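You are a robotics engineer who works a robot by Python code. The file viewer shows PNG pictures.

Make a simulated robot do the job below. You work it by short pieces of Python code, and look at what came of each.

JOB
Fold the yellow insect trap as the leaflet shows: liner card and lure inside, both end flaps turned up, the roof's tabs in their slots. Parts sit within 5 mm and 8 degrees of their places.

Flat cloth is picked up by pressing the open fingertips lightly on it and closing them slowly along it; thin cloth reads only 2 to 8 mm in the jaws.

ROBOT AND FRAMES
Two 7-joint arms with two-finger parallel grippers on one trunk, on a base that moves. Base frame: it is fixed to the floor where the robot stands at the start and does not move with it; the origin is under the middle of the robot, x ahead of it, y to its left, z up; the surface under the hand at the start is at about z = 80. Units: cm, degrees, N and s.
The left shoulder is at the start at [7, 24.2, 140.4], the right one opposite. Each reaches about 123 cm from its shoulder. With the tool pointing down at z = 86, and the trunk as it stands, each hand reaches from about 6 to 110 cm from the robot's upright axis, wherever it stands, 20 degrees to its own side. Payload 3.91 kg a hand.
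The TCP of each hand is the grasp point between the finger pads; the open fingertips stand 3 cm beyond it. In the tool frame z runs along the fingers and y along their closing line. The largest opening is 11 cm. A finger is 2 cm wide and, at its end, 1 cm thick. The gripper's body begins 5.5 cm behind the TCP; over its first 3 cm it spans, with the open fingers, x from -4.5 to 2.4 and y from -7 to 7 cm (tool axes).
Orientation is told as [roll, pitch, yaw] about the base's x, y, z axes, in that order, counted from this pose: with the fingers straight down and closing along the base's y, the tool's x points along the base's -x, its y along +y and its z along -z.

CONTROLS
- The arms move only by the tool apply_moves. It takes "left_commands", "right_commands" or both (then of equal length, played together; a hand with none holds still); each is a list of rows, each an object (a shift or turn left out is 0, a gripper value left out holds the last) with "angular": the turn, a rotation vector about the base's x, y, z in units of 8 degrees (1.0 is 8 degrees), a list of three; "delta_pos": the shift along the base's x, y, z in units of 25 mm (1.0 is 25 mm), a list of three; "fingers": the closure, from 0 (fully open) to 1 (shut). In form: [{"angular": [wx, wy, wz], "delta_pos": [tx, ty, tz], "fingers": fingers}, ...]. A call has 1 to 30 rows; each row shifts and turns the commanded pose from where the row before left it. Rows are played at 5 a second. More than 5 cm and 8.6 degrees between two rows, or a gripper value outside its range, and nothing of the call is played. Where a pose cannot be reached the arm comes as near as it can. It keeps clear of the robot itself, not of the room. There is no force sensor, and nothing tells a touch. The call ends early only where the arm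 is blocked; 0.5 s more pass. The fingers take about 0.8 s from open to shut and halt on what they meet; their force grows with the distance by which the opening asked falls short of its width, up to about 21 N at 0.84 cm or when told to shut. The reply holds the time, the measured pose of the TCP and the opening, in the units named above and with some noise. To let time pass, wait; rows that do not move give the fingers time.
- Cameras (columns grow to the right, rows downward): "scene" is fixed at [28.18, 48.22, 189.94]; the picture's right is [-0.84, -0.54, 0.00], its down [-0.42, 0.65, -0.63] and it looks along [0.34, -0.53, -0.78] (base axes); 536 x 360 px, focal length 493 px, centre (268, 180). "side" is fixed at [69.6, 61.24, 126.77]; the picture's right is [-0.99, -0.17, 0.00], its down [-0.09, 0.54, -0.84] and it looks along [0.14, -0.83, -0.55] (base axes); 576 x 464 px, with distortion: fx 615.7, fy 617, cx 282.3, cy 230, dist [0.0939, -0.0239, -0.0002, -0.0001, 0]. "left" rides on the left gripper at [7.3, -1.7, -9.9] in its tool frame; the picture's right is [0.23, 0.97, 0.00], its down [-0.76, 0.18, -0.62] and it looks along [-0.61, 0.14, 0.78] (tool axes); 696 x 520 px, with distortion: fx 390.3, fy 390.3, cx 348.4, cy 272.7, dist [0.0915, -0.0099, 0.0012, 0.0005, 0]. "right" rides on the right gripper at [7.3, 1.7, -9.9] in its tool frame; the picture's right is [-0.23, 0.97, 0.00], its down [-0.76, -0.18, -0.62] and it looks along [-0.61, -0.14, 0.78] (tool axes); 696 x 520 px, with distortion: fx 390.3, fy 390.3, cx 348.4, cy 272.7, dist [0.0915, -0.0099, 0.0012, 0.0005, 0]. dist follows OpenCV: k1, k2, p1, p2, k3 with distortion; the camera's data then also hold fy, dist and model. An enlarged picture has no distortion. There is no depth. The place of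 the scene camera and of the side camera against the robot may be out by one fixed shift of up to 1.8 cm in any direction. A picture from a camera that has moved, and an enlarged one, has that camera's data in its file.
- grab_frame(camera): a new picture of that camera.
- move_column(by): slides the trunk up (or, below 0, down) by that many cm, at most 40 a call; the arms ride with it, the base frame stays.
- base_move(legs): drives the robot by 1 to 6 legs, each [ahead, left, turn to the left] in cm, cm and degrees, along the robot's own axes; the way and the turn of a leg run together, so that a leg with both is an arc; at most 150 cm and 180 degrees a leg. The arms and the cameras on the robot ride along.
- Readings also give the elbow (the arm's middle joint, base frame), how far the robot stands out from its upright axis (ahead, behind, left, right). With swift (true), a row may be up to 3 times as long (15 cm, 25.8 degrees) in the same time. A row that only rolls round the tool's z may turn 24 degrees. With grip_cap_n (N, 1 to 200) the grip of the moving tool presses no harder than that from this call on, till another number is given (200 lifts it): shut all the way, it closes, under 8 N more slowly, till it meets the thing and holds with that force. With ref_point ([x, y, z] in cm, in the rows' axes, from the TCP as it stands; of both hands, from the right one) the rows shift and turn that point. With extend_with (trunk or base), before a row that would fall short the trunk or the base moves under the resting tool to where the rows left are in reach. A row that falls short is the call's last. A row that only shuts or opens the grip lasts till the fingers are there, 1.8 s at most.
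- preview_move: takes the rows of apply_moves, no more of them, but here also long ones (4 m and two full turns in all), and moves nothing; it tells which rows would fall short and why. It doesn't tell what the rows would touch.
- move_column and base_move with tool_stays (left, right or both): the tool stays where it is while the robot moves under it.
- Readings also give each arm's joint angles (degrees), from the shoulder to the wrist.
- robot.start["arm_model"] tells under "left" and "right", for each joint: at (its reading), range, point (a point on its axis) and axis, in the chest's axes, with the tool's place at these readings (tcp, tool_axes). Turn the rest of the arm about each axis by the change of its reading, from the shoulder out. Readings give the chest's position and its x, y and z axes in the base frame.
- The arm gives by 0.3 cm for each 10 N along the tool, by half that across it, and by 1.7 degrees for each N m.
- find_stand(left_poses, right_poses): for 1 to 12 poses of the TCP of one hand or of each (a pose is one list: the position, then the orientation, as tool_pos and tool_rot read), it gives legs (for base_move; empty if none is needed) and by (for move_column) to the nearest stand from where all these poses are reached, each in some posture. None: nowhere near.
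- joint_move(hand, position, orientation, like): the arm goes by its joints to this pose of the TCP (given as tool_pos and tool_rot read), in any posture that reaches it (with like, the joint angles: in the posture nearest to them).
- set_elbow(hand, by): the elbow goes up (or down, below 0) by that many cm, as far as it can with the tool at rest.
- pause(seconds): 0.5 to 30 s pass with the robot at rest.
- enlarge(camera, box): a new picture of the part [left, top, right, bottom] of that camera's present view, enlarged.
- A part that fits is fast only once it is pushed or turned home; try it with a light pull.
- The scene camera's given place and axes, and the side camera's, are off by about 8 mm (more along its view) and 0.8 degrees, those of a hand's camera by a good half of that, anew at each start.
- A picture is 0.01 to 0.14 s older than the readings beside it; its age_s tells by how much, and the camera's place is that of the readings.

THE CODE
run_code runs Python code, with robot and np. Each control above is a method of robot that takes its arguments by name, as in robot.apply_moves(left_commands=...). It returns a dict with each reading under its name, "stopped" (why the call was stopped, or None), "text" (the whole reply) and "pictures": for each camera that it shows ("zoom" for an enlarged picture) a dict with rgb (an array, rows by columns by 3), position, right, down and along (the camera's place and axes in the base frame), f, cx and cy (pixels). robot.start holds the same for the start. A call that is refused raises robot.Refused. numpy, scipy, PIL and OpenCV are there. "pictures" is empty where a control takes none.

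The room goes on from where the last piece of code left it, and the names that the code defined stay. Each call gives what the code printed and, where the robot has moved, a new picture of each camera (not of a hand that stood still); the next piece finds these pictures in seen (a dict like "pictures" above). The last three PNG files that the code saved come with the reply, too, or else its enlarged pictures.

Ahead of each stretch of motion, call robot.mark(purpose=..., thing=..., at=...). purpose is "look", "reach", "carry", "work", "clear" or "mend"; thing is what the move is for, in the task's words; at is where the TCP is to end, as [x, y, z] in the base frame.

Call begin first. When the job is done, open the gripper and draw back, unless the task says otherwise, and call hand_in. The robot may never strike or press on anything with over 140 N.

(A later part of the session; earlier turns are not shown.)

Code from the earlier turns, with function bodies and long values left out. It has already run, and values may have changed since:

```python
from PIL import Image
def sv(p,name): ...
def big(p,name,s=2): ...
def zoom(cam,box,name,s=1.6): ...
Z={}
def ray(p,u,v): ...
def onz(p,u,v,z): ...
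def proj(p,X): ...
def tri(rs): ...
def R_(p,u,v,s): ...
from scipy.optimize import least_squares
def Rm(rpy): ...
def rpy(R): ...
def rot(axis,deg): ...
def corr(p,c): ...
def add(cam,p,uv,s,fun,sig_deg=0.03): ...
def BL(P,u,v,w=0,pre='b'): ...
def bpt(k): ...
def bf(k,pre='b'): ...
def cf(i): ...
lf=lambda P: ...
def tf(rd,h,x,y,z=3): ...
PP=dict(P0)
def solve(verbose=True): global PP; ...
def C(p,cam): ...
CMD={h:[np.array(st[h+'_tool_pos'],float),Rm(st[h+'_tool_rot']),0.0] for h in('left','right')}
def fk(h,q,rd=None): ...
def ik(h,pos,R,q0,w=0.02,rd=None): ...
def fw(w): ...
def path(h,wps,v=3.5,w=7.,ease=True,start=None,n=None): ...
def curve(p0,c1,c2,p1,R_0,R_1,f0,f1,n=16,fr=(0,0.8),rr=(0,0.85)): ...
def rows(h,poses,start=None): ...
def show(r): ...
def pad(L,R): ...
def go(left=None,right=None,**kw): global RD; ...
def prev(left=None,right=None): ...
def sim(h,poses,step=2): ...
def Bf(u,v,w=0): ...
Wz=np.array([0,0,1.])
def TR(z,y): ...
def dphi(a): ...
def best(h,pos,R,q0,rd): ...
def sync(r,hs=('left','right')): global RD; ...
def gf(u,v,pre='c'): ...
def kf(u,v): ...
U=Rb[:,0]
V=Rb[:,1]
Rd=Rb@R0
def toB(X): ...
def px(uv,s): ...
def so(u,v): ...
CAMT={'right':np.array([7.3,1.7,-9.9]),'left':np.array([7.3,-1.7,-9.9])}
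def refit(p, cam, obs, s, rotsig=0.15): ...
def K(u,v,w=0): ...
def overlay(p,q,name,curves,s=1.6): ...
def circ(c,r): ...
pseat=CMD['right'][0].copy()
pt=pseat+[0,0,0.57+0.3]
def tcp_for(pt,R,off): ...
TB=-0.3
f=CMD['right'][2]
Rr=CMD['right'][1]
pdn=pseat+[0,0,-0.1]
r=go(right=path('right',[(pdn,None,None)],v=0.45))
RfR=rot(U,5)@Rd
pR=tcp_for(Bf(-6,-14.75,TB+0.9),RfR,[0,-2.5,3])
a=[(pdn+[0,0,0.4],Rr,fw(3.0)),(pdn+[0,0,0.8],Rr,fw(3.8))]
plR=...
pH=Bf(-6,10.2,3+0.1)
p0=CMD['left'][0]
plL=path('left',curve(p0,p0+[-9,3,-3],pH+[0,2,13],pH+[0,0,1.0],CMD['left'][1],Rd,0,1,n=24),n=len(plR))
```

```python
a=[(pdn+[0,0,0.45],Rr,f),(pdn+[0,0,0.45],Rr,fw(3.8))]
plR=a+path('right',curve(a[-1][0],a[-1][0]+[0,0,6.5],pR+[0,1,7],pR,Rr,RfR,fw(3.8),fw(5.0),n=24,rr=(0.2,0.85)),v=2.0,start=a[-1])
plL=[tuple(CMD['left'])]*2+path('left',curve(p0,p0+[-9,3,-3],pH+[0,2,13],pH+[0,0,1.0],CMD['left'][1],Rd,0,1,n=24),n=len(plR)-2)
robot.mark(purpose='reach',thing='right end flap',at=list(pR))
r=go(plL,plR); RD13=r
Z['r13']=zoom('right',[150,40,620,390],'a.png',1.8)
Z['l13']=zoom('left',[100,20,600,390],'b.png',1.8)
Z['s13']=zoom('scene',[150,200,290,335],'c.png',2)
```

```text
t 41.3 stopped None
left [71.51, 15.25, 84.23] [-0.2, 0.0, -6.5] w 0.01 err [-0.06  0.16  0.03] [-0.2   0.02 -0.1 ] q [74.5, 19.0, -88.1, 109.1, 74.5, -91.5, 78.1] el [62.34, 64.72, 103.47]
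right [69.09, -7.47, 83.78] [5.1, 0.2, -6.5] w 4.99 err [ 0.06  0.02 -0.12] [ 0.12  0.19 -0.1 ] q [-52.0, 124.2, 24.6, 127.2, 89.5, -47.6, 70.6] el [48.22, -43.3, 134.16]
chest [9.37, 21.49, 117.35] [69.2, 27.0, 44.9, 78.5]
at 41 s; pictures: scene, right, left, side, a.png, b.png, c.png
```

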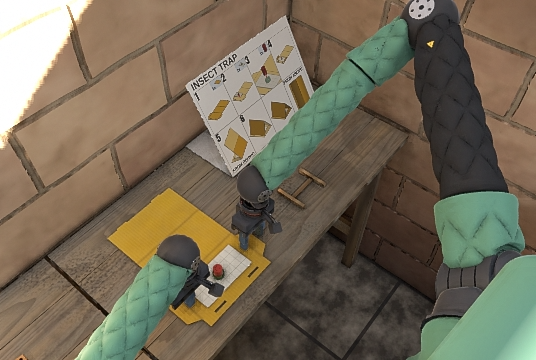

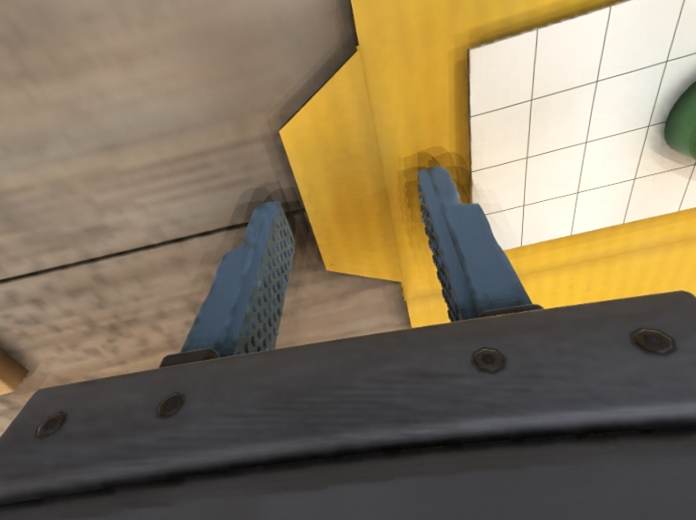

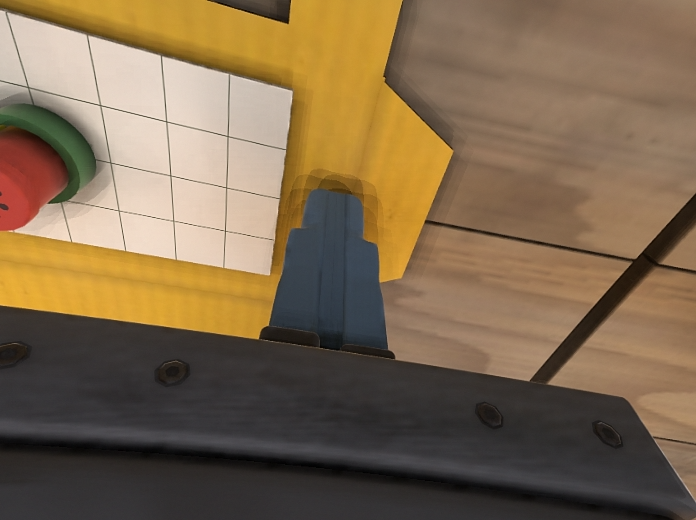

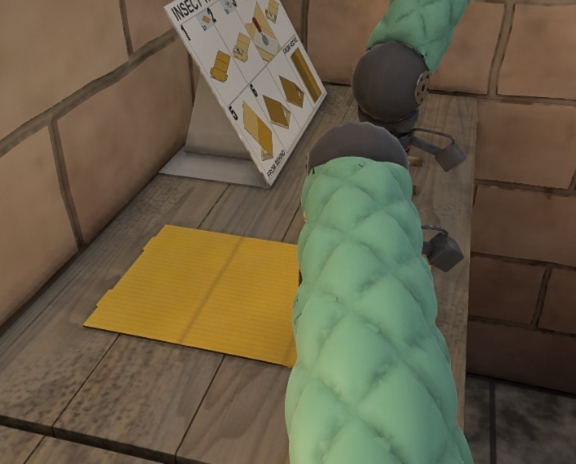

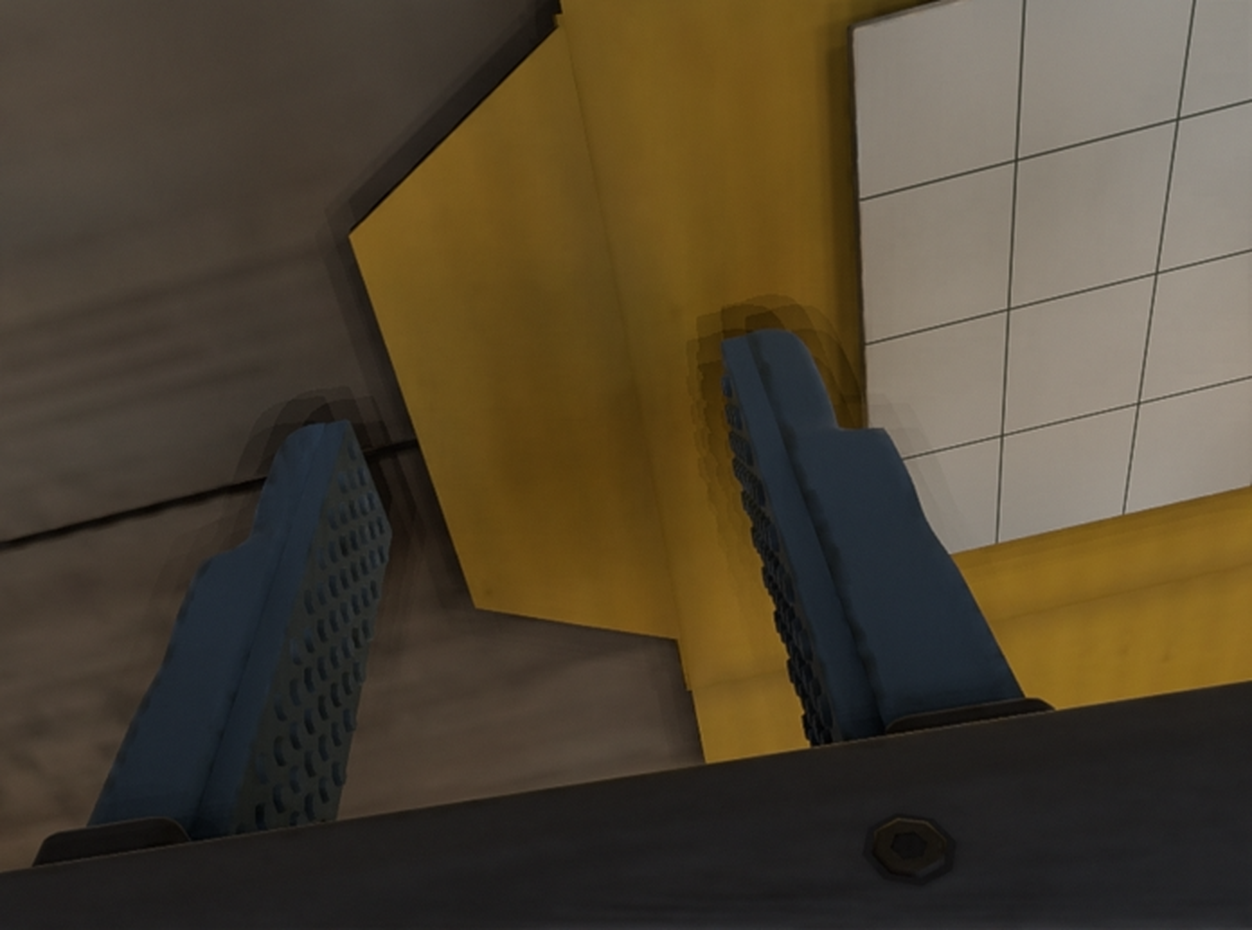

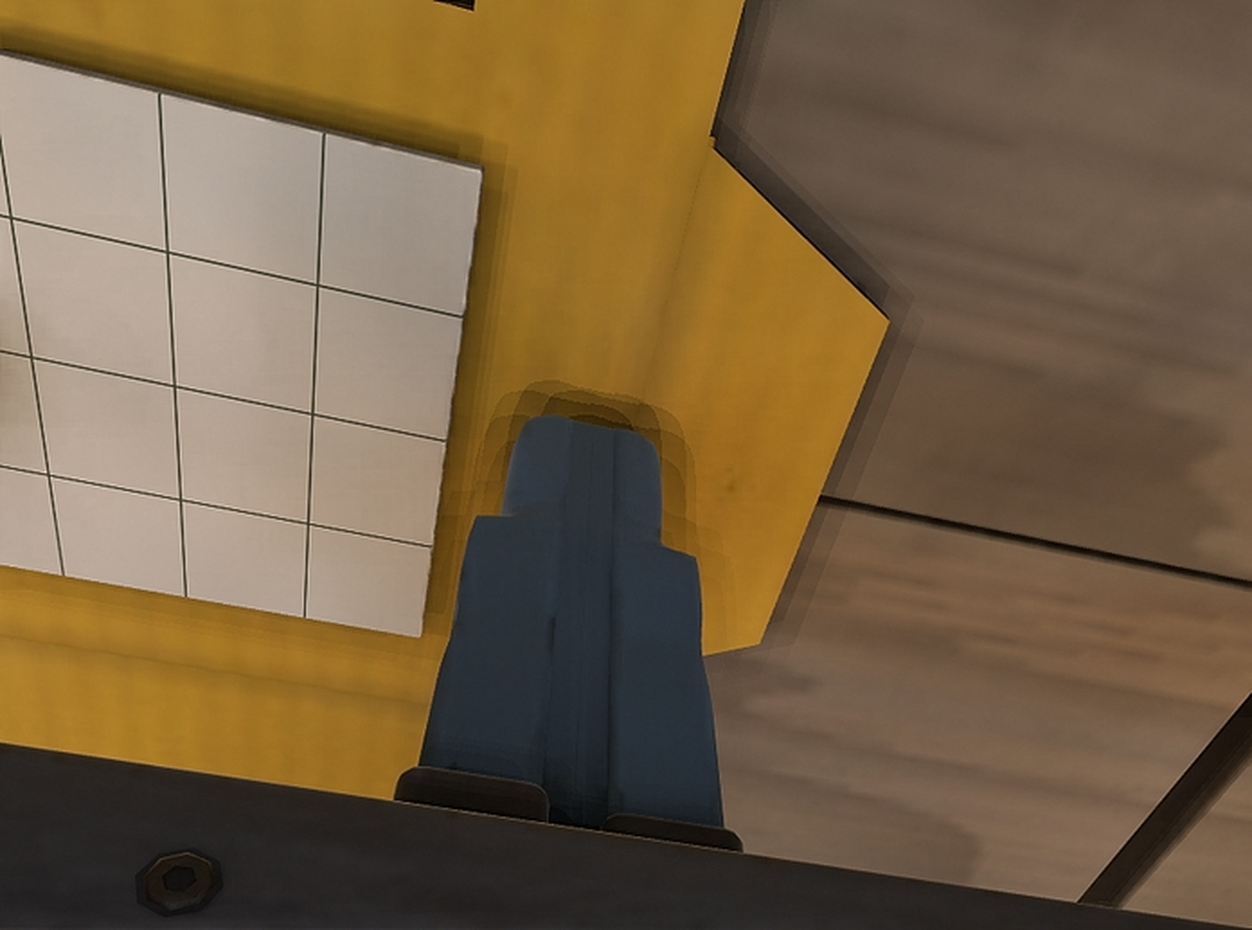

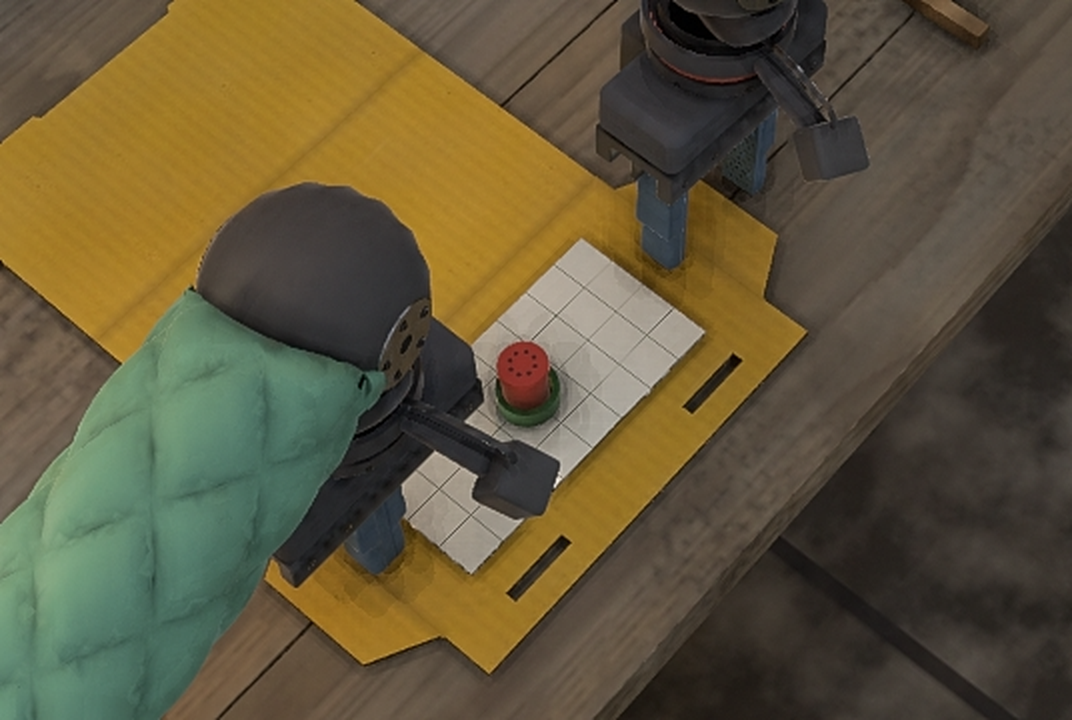

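```python
def Bm(k): return bf(k)(PP)
def truetool(p,q,h,rd):
    # tool pose implied by refitted camera q (p: the raw picture)
    q0=C(p,h); B0=np.stack([q0['right'],q0['down'],q0['along']],1);B1=np.stack([q['right'],q['down'],q['along']],1)
    dR=B1@B0.T; R=Rm(rd[h+'_tool_rot']); T0=np.array(p['position'])-R@CAMT[h]
    return q['position']+dR@(T0-q0['position']),dR@R
qr=refit(Z['r13'],'right',[(Bm('fRtip_n'),(349,236)),(Bm('fRtip_f'),(477,608)),(Bm('fRroot_f'),(677,638)),(K(-4,-8),(853,28)),(K(-2,-6),(1017,159)),(K(0,-6),(1008,309)),(K(2,-6),(1002,435)),(K(-2,-4),(1178,119)),(K(0,-4),(1157,273)),(K(2,-4),(1139,403))],1.8)
T,R=truetool(Z['r13'],qr,'right',RD13); print('right tcp',toB(T),'cmd',toB(CMD['right'][0]),'pad tip',toB(T+R@[0,-2.5,3]),'inner',toB(T+R@[0,2.5,3]),rpy(R))
ql=refit(Z['l13'],'left',[(Bm('fLtip_n'),(889,320)),(Bm('fLtip_f'),(761,644)),(K(-4,8),(482,169)),(K(4,8),(421,637)),(K(-2,6),(319,285)),(K(0,6),(313,414)),(K(2,6),(308,523)),(K(-2,4),(168,252)),(K(0,4),(175,386)),(K(2,4),(181,499)),(K(0,2),(33,358))],1.8,0.3)
T,R=truetool(Z['l13'],ql,'left',RD13); print('left tcp',toB(T),'cmd',toB(CMD['left'][0]),'tip',toB(T+R@[0,0,3]),rpy(R))
```

```text
right [-0.25 -0.24  0.54 -0.53  0.47  0.05] rms px 1.9590298688504342
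right tcp [ -5.84 -12.75   3.23] cmd [ -6.   -12.52   3.81] pad tip [ -5.81 -14.96   0.01] inner [-5.82 -9.98  0.48] [ 5.36 -0.42 -6.29]
left [-0.64  0.49 -0.23  1.04  1.12  0.57] rms px 1.4610710386164054
left tcp [-6.06 10.08  4.65] cmd [-6.  10.2  4.1] tip [-6.13 10.12  1.65] [ 0.78  1.28 -6.23]
at 41 s; pictures: none, as the robot has not moved
```

```python
def jointfit(views,x0=(-5.92,-0.1,0.,0.3),possig=0.15,rotsig=0.15):
    q0=[C(p,cam) for p,cam,obs,s in views]
    def Kp(x,u,v):
        a=np.radians(x[2]);u*=PP['cw']/4;v*=PP['cl']/8
        return Bf(x[0]+u*np.cos(a)-v*np.sin(a),x[1]+u*np.sin(a)+v*np.cos(a),x[3])
    def f(x):
        r=[[(x[3]-0.3)/0.03]]
        for i,(p,cam,obs,s) in enumerate(views):
            c=x[4+6*i:10+6*i];q=corr(q0[i],c)
            X=[Bm(o[0]) if isinstance(o[0],str) else Kp(x,*o[0]) for o in obs]
            r+=[(proj(q,X)-np.array([px(o[1],s) for o in obs])).ravel()/0.7,c[:3]/possig,c[3:]/rotsig]
        return np.concatenate(r)
    so_=least_squares(f,np.concatenate([x0,np.zeros(6*len(views))])); x=so_.x
    print('card',x[:4],'rms',np.sqrt(np.mean(so_.fun**2)))
    for i in range(len(views)): print(views[i][1],x[4+6*i:10+6*i])
    return x[:4],[corr(q0[i],x[4+6*i:10+6*i]) for i in range(len(views))]
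vr=(Z['r13'],'right',[('fRtip_n',(349,236)),('fRtip_f',(477,608)),('fRroot_f',(677,638)),((-4,-8),(853,28)),((-2,-6),(1017,159)),((0,-6),(1008,309)),((2,-6),(1002,435)),((-2,-4),(1178,119)),((0,-4),(1157,273)),((2,-4),(1139,403))],1.8)
vl=(Z['l13'],'left',[('fLtip_n',(889,320)),('fLtip_f',(761,644)),((-4,8),(482,169)),((4,8),(421,637)),((-2,6),(319,285)),((0,6),(313,414)),((2,6),(308,523)),((-2,4),(168,252)),((0,4),(175,386)),((2,4),(181,499)),((0,2),(33,358))],1.8)
vs=(Z['s7'],'scene',[('nearL',(580,800)),('nearR',(1009,340)),('fLtip_n',(411,788)),('fLtip_f',(276,674)),('fRtip_f',(840,118)),('fRtip_n',(968,209)),('sL_a',(613,702)),('sR_d',(922,378)),((4,8),(386,524)),((-4,8),(556,667)),((-4,-8),(873,342)),((4,-8),(707,214))],2.4)
cardp,(qr,ql,qs)=jointfit([vr,vl,vs],rotsig=0.25)
T,R=truetool(Z['r13'],qr,'right',RD13); print('right tcp',toB(T),'cmd',toB(CMD['right'][0]),'pad tip',toB(T+R@[0,-2.5,3]),'inner',toB(T+R@[0,2.5,3]),rpy(R))
T,R=truetool(Z['l13'],ql,'left',RD13); print('left tcp',toB(T),'cmd',toB(CMD['left'][0]),'tip',toB(T+R@[0,0,3]),rpy(R))
```

```text
card [-5.96  0.21 -0.28  0.31] rms 0.7634291063230187
right [ 0.04  0.01  0.1   0.21 -0.13 -0.29]
left [-0.15  0.19  0.12  0.17  0.05  0.14]
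scene [ 0.   -0.01 -0.12  0.03  0.04 -0.01]
right tcp [ -6.01 -12.59   3.65] cmd [ -6.   -12.52   3.81] pad tip [ -6.03 -14.83   0.44] inner [-6.03 -9.84  0.87] [ 4.87  0.46 -6.33]
left tcp [-5.98 10.36  4.31] cmd [-6.  10.2  4.1] tip [-5.99 10.35  1.31] [-0.11  0.19 -6.57]
at 41 s; pictures: none, as the robot has not moved
```

```python
def K(u,v,w=0):
    a=np.radians(cardp[2]);u*=PP['cw']/4;v*=PP['cl']/8
    return Bf(cardp[0]+u*np.cos(a)-v*np.sin(a),cardp[1]+u*np.sin(a)+v*np.cos(a),0.3+w)
pl_=CMD['left'][0]+[0,0,-1.8]; pr_=CMD['right'][0]+[0,0,-0.75]
robot.mark(purpose='reach',thing='right end flap',at=list(pr_))
plL=path('left',[(pl_,None,None)],n=4); plR=path('right',[(pr_,None,None)],n=4)
plR+=[(pr_,RfR,fw(2.4))]
r=go(plL,plR,grip_cap_n=4); RD14=r
Z['r14']=zoom('right',[200,110,480,320],'a.png',1.8)
Z['s14']=zoom('scene',[225,205,285,265],'b.png',2)
```

```text
t 47.2 stopped None
left [71.41, 15.43, 83.24] [-0.2, 0.0, -6.4] w 0.01 err [-0.16  0.34  0.84] [-0.2   0.02 -0.  ] q [73.7, 19.1, -88.5, 108.6, 73.7, -90.9, 77.7] el [62.19, 64.78, 102.97]
right [69.07, -7.65, 83.24] [4.4, -0.1, -6.8] w 3.1 err [ 0.04 -0.16  0.09] [-0.61 -0.03 -0.4 ] q [-52.8, 124.7, 24.4, 126.9, 88.4, -47.2, 71.8] el [48.77, -42.66, 133.92]
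chest [9.17, 21.38, 117.2] [68.9, 27.0, 44.9, 78.3]
at 48 s; pictures: scene, right, left, side, a.png, b.png
```

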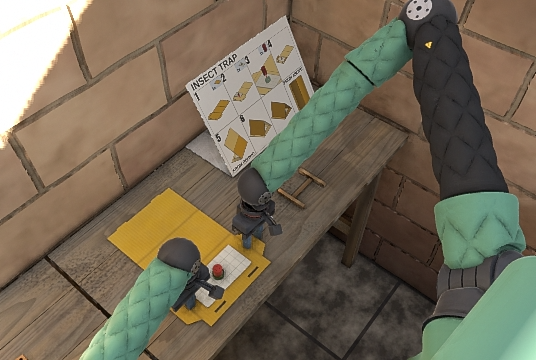

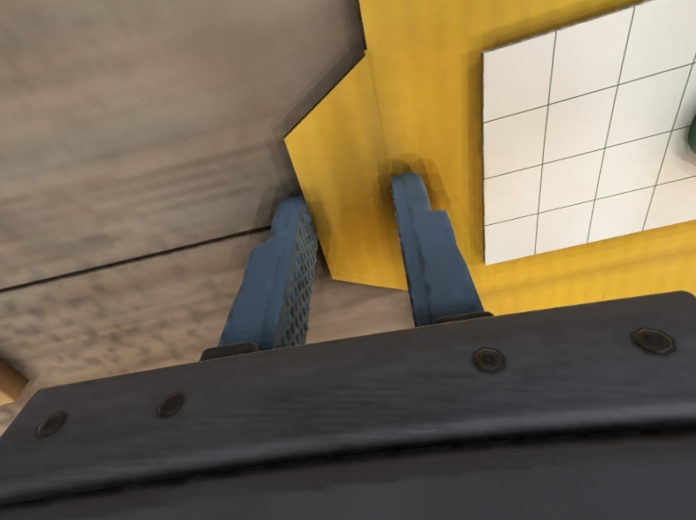

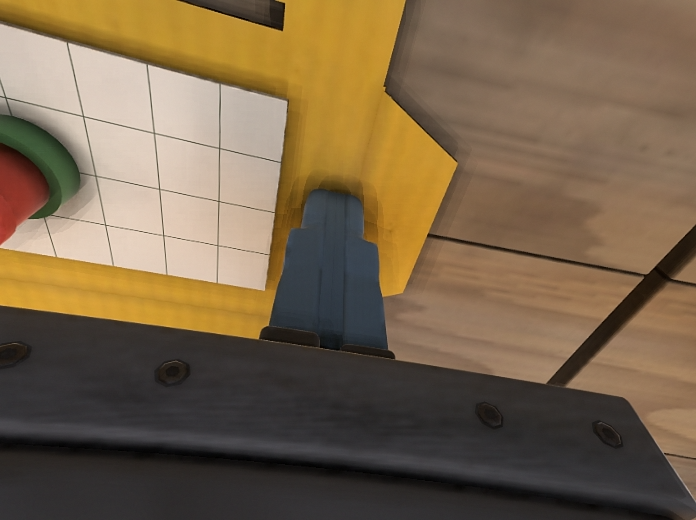

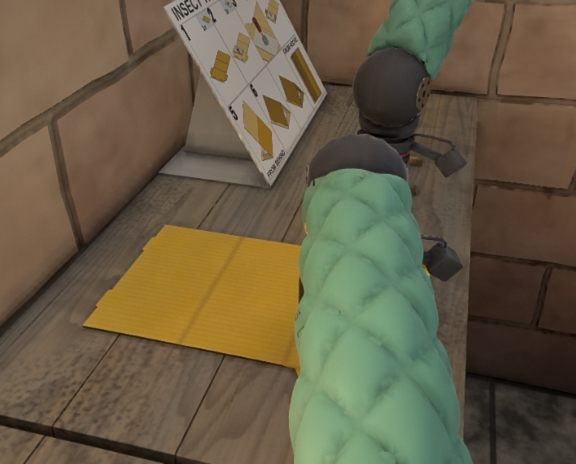

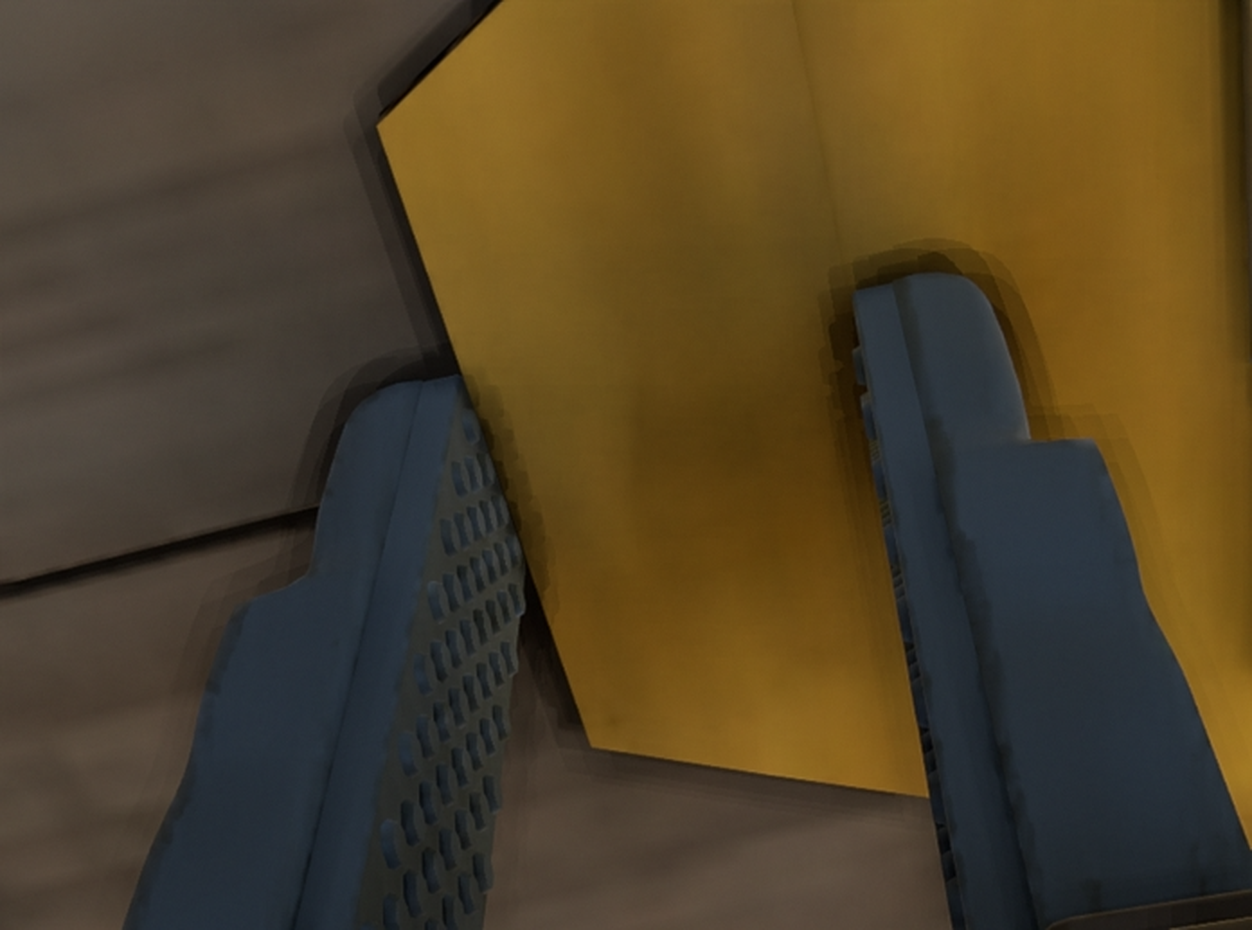

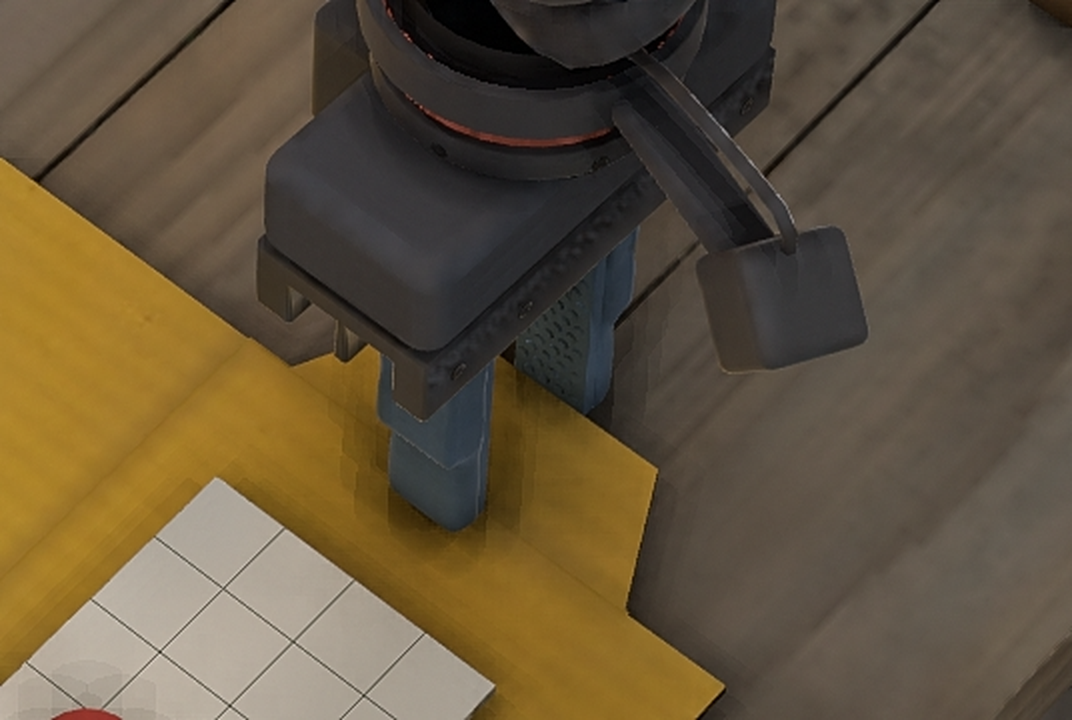

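```python
base=CMD['right'][0].copy(); LF=3.17
def arcR(th,extra=0): t=np.radians(th); return base+V*(LF*(1-np.cos(t))+extra)+Wz*LF*np.sin(t)
pl=[(arcR(t),RfR,fw(2.4)) for t in (2,5,10,16,22,28,32)]
robot.mark(purpose='work',thing='right end flap',at=list(pl[-1][0]))
r=go(right=pl); RD15=r
Z['r15']=zoom('right',[200,60,480,320],'a.png',1.8)
Z['s15']=zoom('scene',[225,205,285,265],'b.png',2)
```

```text
t 50.2 stopped None
left [71.42, 15.44, 83.24] [0.2, -0.1, -6.5] w 0.01 err [-0.15  0.35  0.84] [ 0.19 -0.12 -0.1 ] q [73.8, 18.9, -88.5, 108.6, 73.7, -91.1, 77.8] el [61.78, 65.07, 102.97]
right [69.06, -6.89, 84.78] [5.0, 0.2, -6.8] w 2.34 err [-0.03  0.12 -0.05] [ 0.02  0.2  -0.4 ] q [-51.3, 124.5, 25.0, 127.4, 90.5, -47.9, 70.9] el [48.12, -43.19, 134.6]
chest [9.19, 21.48, 117.24] [69.0, 27.0, 44.9, 78.2]
at 50 s; pictures: scene, right, side, a.png, b.png
```

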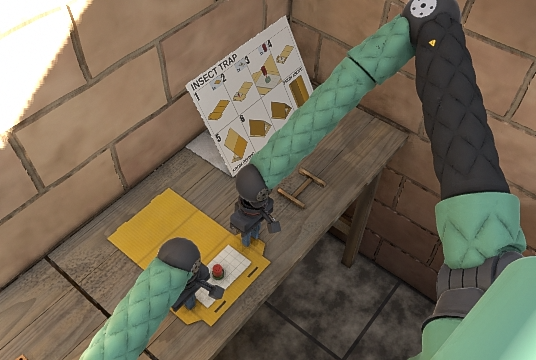

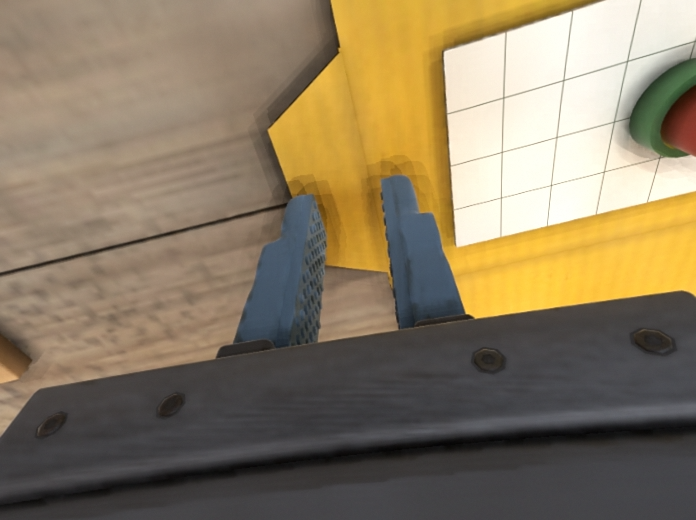

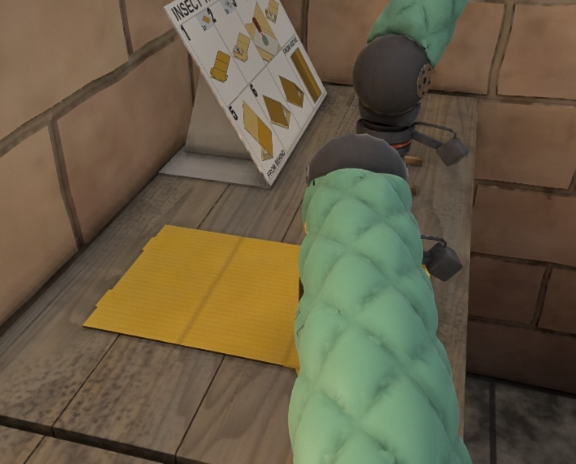

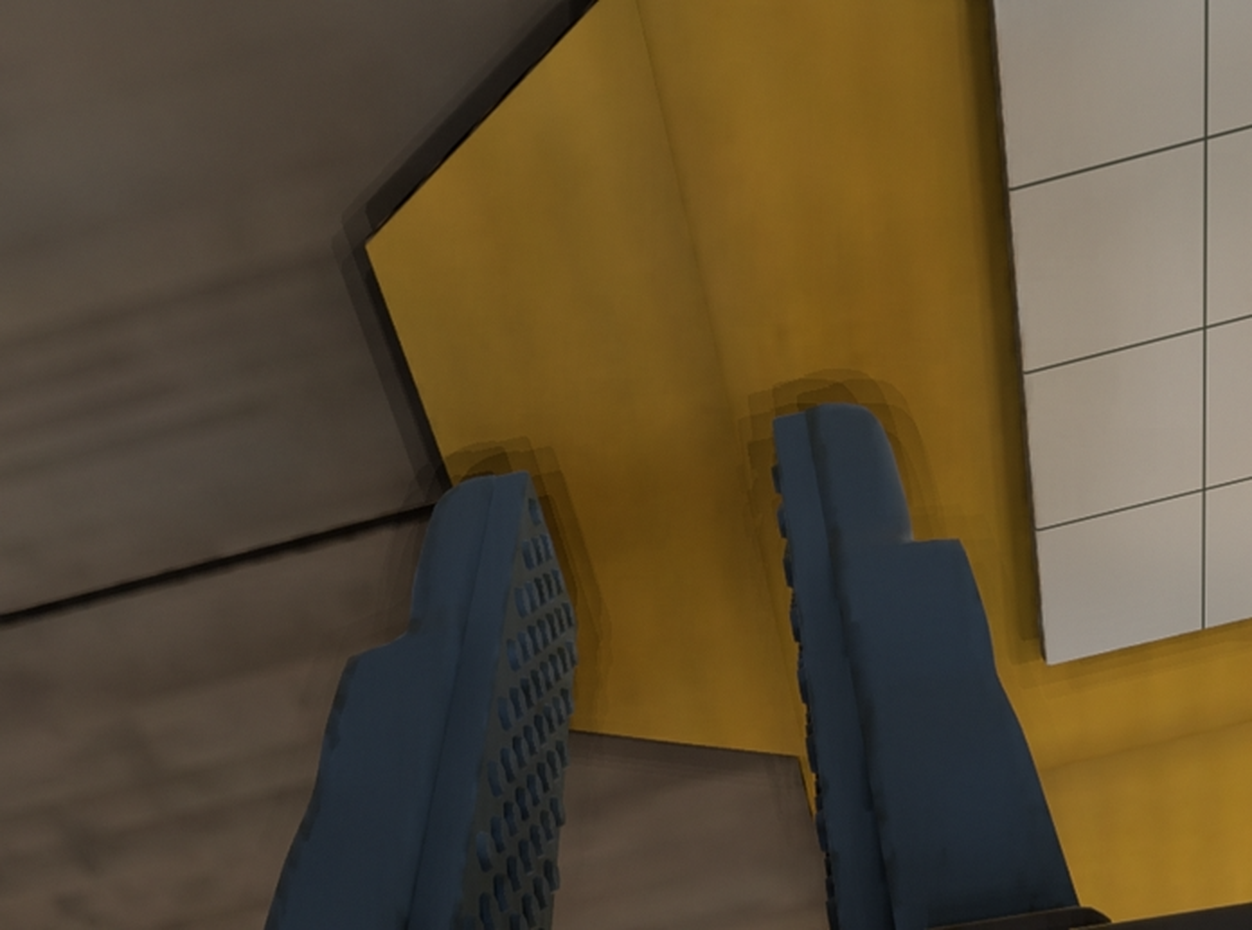

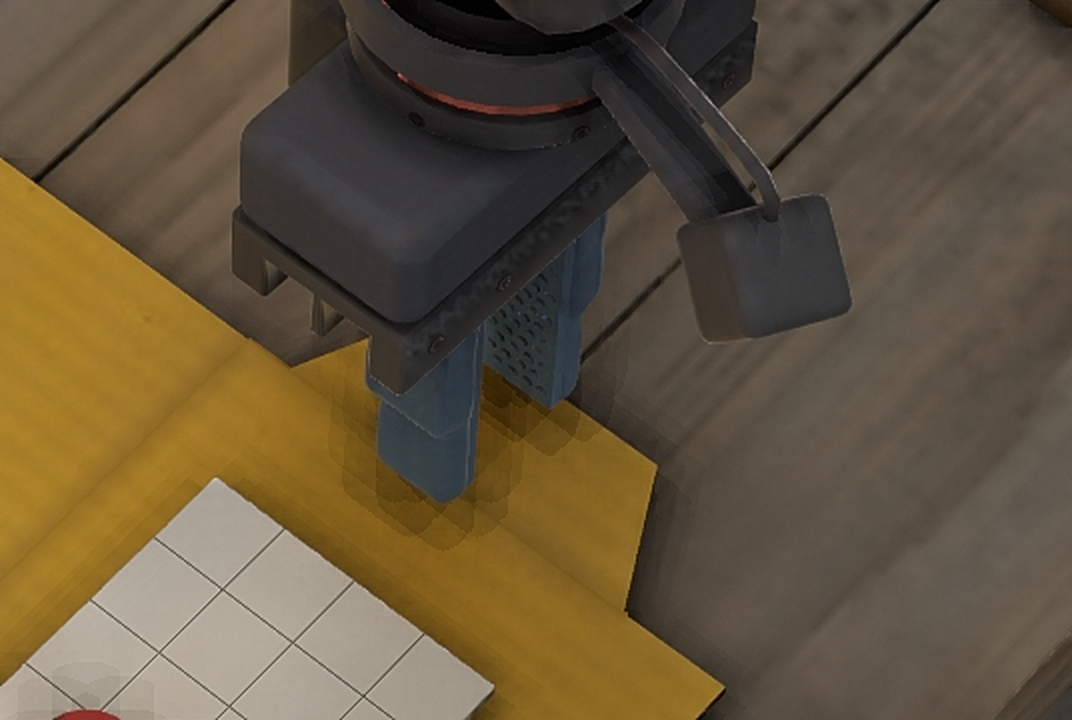

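```python
a=np.asarray(Z['s14']['rgb']).astype(float);b=np.asarray(Z['s15']['rgb']).astype(float)
im=np.stack([a[...,0]-a[...,2],b[...,0]-b[...,2],b[...,0]-b[...,2]],2).clip(0,255)*1.6
Image.fromarray(im.clip(0,255).astype(np.uint8)).resize((1340,900),Image.BICUBIC).save('a.png')
q=refit(Z['r14'],'right',[(Bm('fRtip_n'),(377,125)),(Bm('fRtip_f'),(591,747))],1.8,0.1)
T,R=truetool(Z['r14'],q,'right',RD14); print('pad tip',toB(T+R@[0,-1.55,3]),rpy(R))
q=refit(Z['r15'],'right',[(Bm('fRroot_f'),(800,756)),(K(4,-8),(1047,663)),(K(-2,-8),(1010,190)),(K(0,-8),(1024,373)),(K(2,-8),(1036,530)),(K(-2,-6),(1206,138)),(K(0,-6),(1205,327)),(K(2,-6),(1203,490))],1.8,0.2)
def flap_pt(side,th,u,w=0.15,r=None):
    t=np.radians(th);r=r or PP['fh']; return Bf(u,side*(PP['W']+r*np.cos(t)-w*np.sin(t)),-0.15+r*np.sin(t)+w*np.cos(t))
for th in (0,2,4,6): print(th,(proj(q,flap_pt(-1,th,-PP['ft1']))+.5)*1.8-.5)
print('seen (365,245)')
```

```text
right [ 0.02  0.01  0.19  0.01  0.02 -0.02] rms px 0.14567174051231396
pad tip [ -5.98 -14.16  -0.28] [ 4.4  -0.09 -6.77]
right [-0.12 -0.13 -0.06  0.05 -0.07 -0.05] rms px 0.5275661502965978
0 [[365.84 244.66]]
2 [[365.63 247.98]]
4 [[365.79 251.22]]
6 [[366.32 254.39]]
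seen (365,245)
at 50 s; pictures: a.png
```

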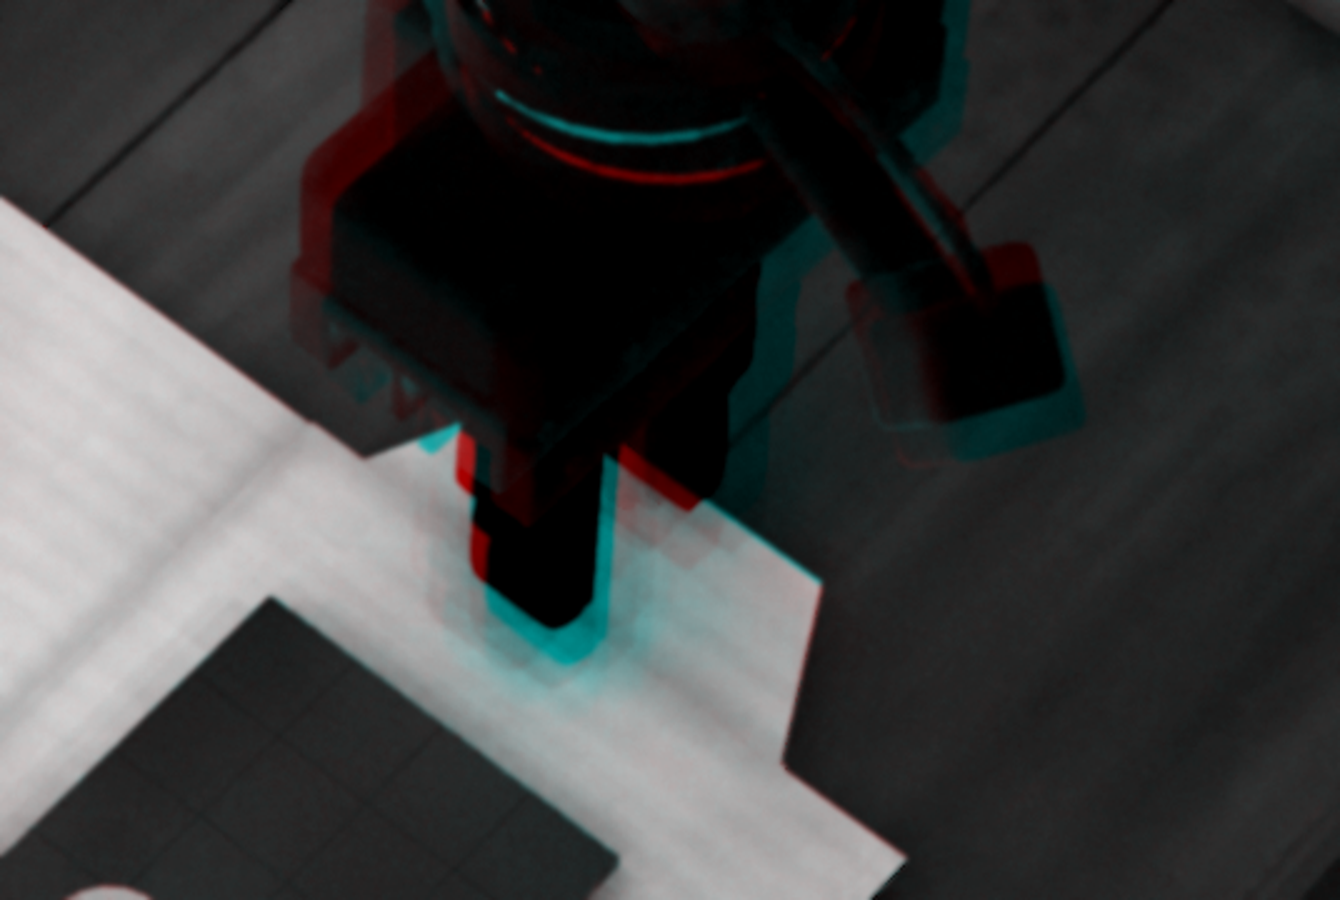

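```python
RpR=rot(Wz,90)@Rd
r0=2.25
pP=Bf(-6,-(PP['W']+r0+1.0),0); pP[2]=82.82
p0=CMD['right'][0]
pl=path('right',curve(p0,p0+[0,0,0.5]-0.7*V,pP+[0,0,2.6],pP+[0,0,0.7],CMD['right'][1],RpR,fw(2.4),fw(8.6),n=24,rr=(0,1),fr=(0,0.6)),w=8.0,ease=False)
pl+=[(pP+[0,0,0.3],RpR,fw(8.6)),(pP,RpR,fw(8.4)),(pP,RpR,fw(5.6))]
prev(right=pl);print(len(pl))
robot.mark(purpose='mend',thing='right end flap',at=list(pP))
r=go(right=pl,grip_cap_n=8); RD16=r
Z['r16']=zoom('right',[130,30,600,380],'a.png',1.8)
Z['s16']=zoom('scene',[225,205,285,265],'b.png',2)
```

```text
every row is in reach
15
t 54.7 stopped None
left [71.43, 15.43, 83.24] [0.2, -0.1, -6.4] w 0.01 err [-0.14  0.34  0.84] [ 0.19 -0.12 -0.  ] q [73.8, 18.9, -88.5, 108.5, 73.7, -91.1, 77.8] el [62.33, 64.86, 102.72]
right [68.95, -9.31, 82.98] [0.0, 0.0, 83.6] w 6.85 err [ 0.12 -0.04  0.16] [ 0.  0. -0.] q [-52.1, 125.5, 23.0, 126.7, 87.1, -50.2, -17.8] el [48.96, -42.71, 134.64]
chest [9.14, 21.5, 117.2] [69.0, 27.0, 44.9, 77.7]
at 55 s; pictures: scene, right, side, a.png, b.png
```

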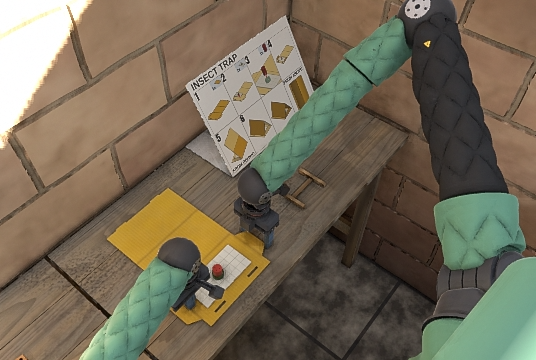

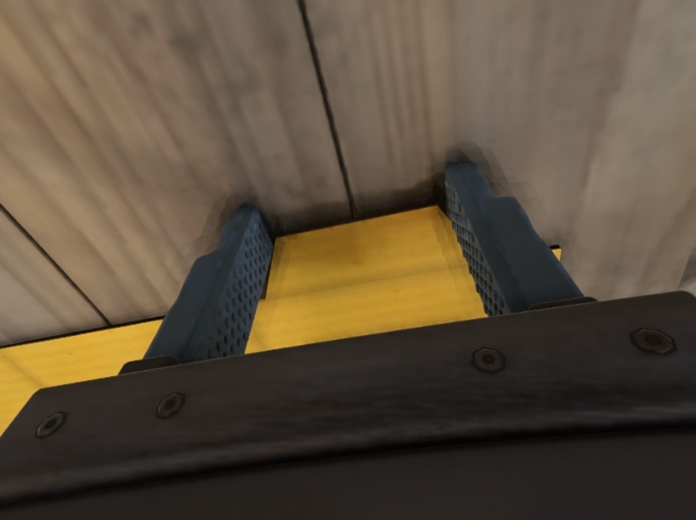

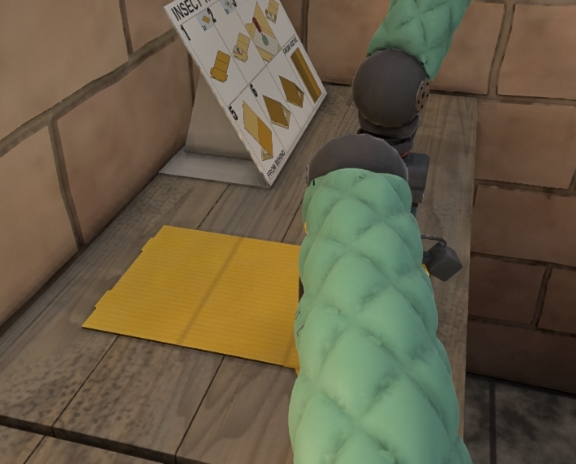

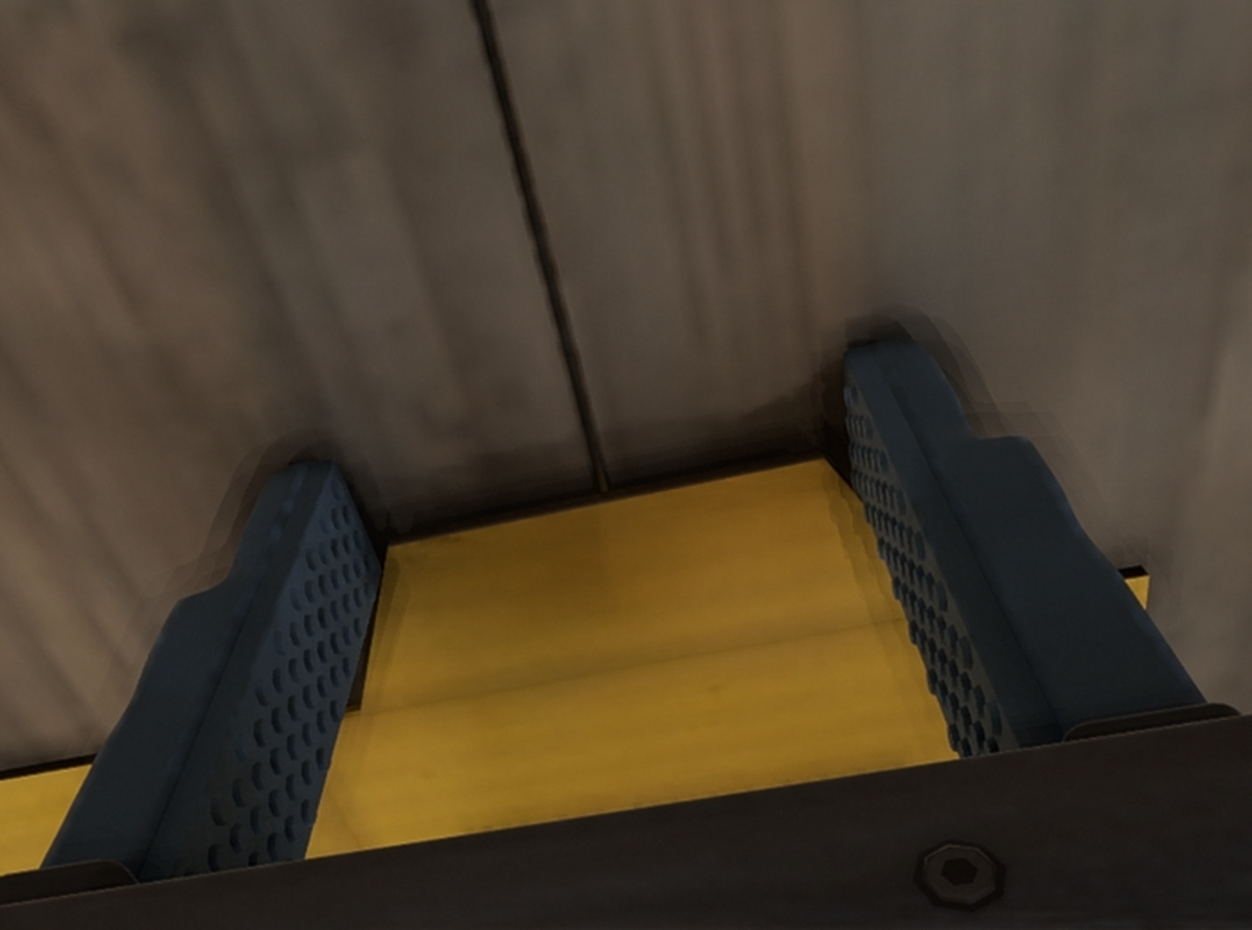

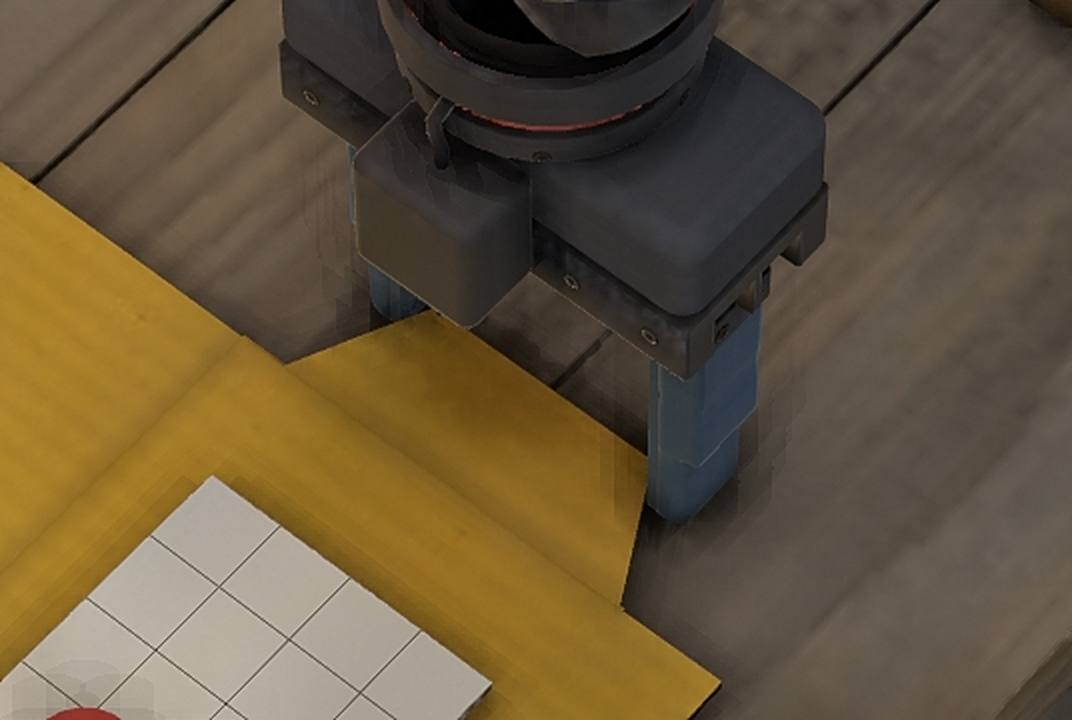

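```python
base=CMD['right'][0].copy()+[0,0,0.14]; rr_=2.4
def arcP(base,side,th,rr_,extra=0):
    t=np.radians(th); return base-side*V*(rr_*(1-np.cos(t))-0.12*np.sin(t)+extra)+Wz*(rr_*np.sin(t)+0.12*(1-np.cos(t)))
pl=[(arcP(base,-1,t,rr_,0.1*t/35),RpR,fw(5.6)) for t in (2,8,16,24,31,36)]
robot.mark(purpose='work',thing='right end flap',at=list(pl[-1][0]))
r=go(right=pl); RD17=r
Z['r17']=zoom('right',[130,30,600,380],'a.png',1.8)
Z['s17']=zoom('scene',[225,205,285,265],'b.png',2)
Z['l17']=zoom('left',[0,0,500,350],'c.png',1.6)
```

```text
t 56.5 stopped None
left [71.43, 15.44, 83.25] [0.2, -0.1, -6.5] w 0.01 err [-0.14  0.35  0.85] [ 0.19 -0.12 -0.1 ] q [73.8, 19.0, -88.5, 108.6, 73.7, -91.1, 77.7] el [61.95, 64.88, 102.73]
right [68.73, -9.13, 84.28] [0.0, 0.4, 83.4] w 6.79 err [-0.16 -0.34 -0.11] [-0.4   0.05 -0.2 ] q [-50.6, 125.6, 23.1, 127.4, 88.2, -51.4, -17.7] el [48.47, -42.5, 135.15]
chest [9.22, 21.3, 117.21] [69.0, 27.0, 44.9, 77.8]
at 57 s; pictures: scene, right, side, a.png, b.png, c.png
```

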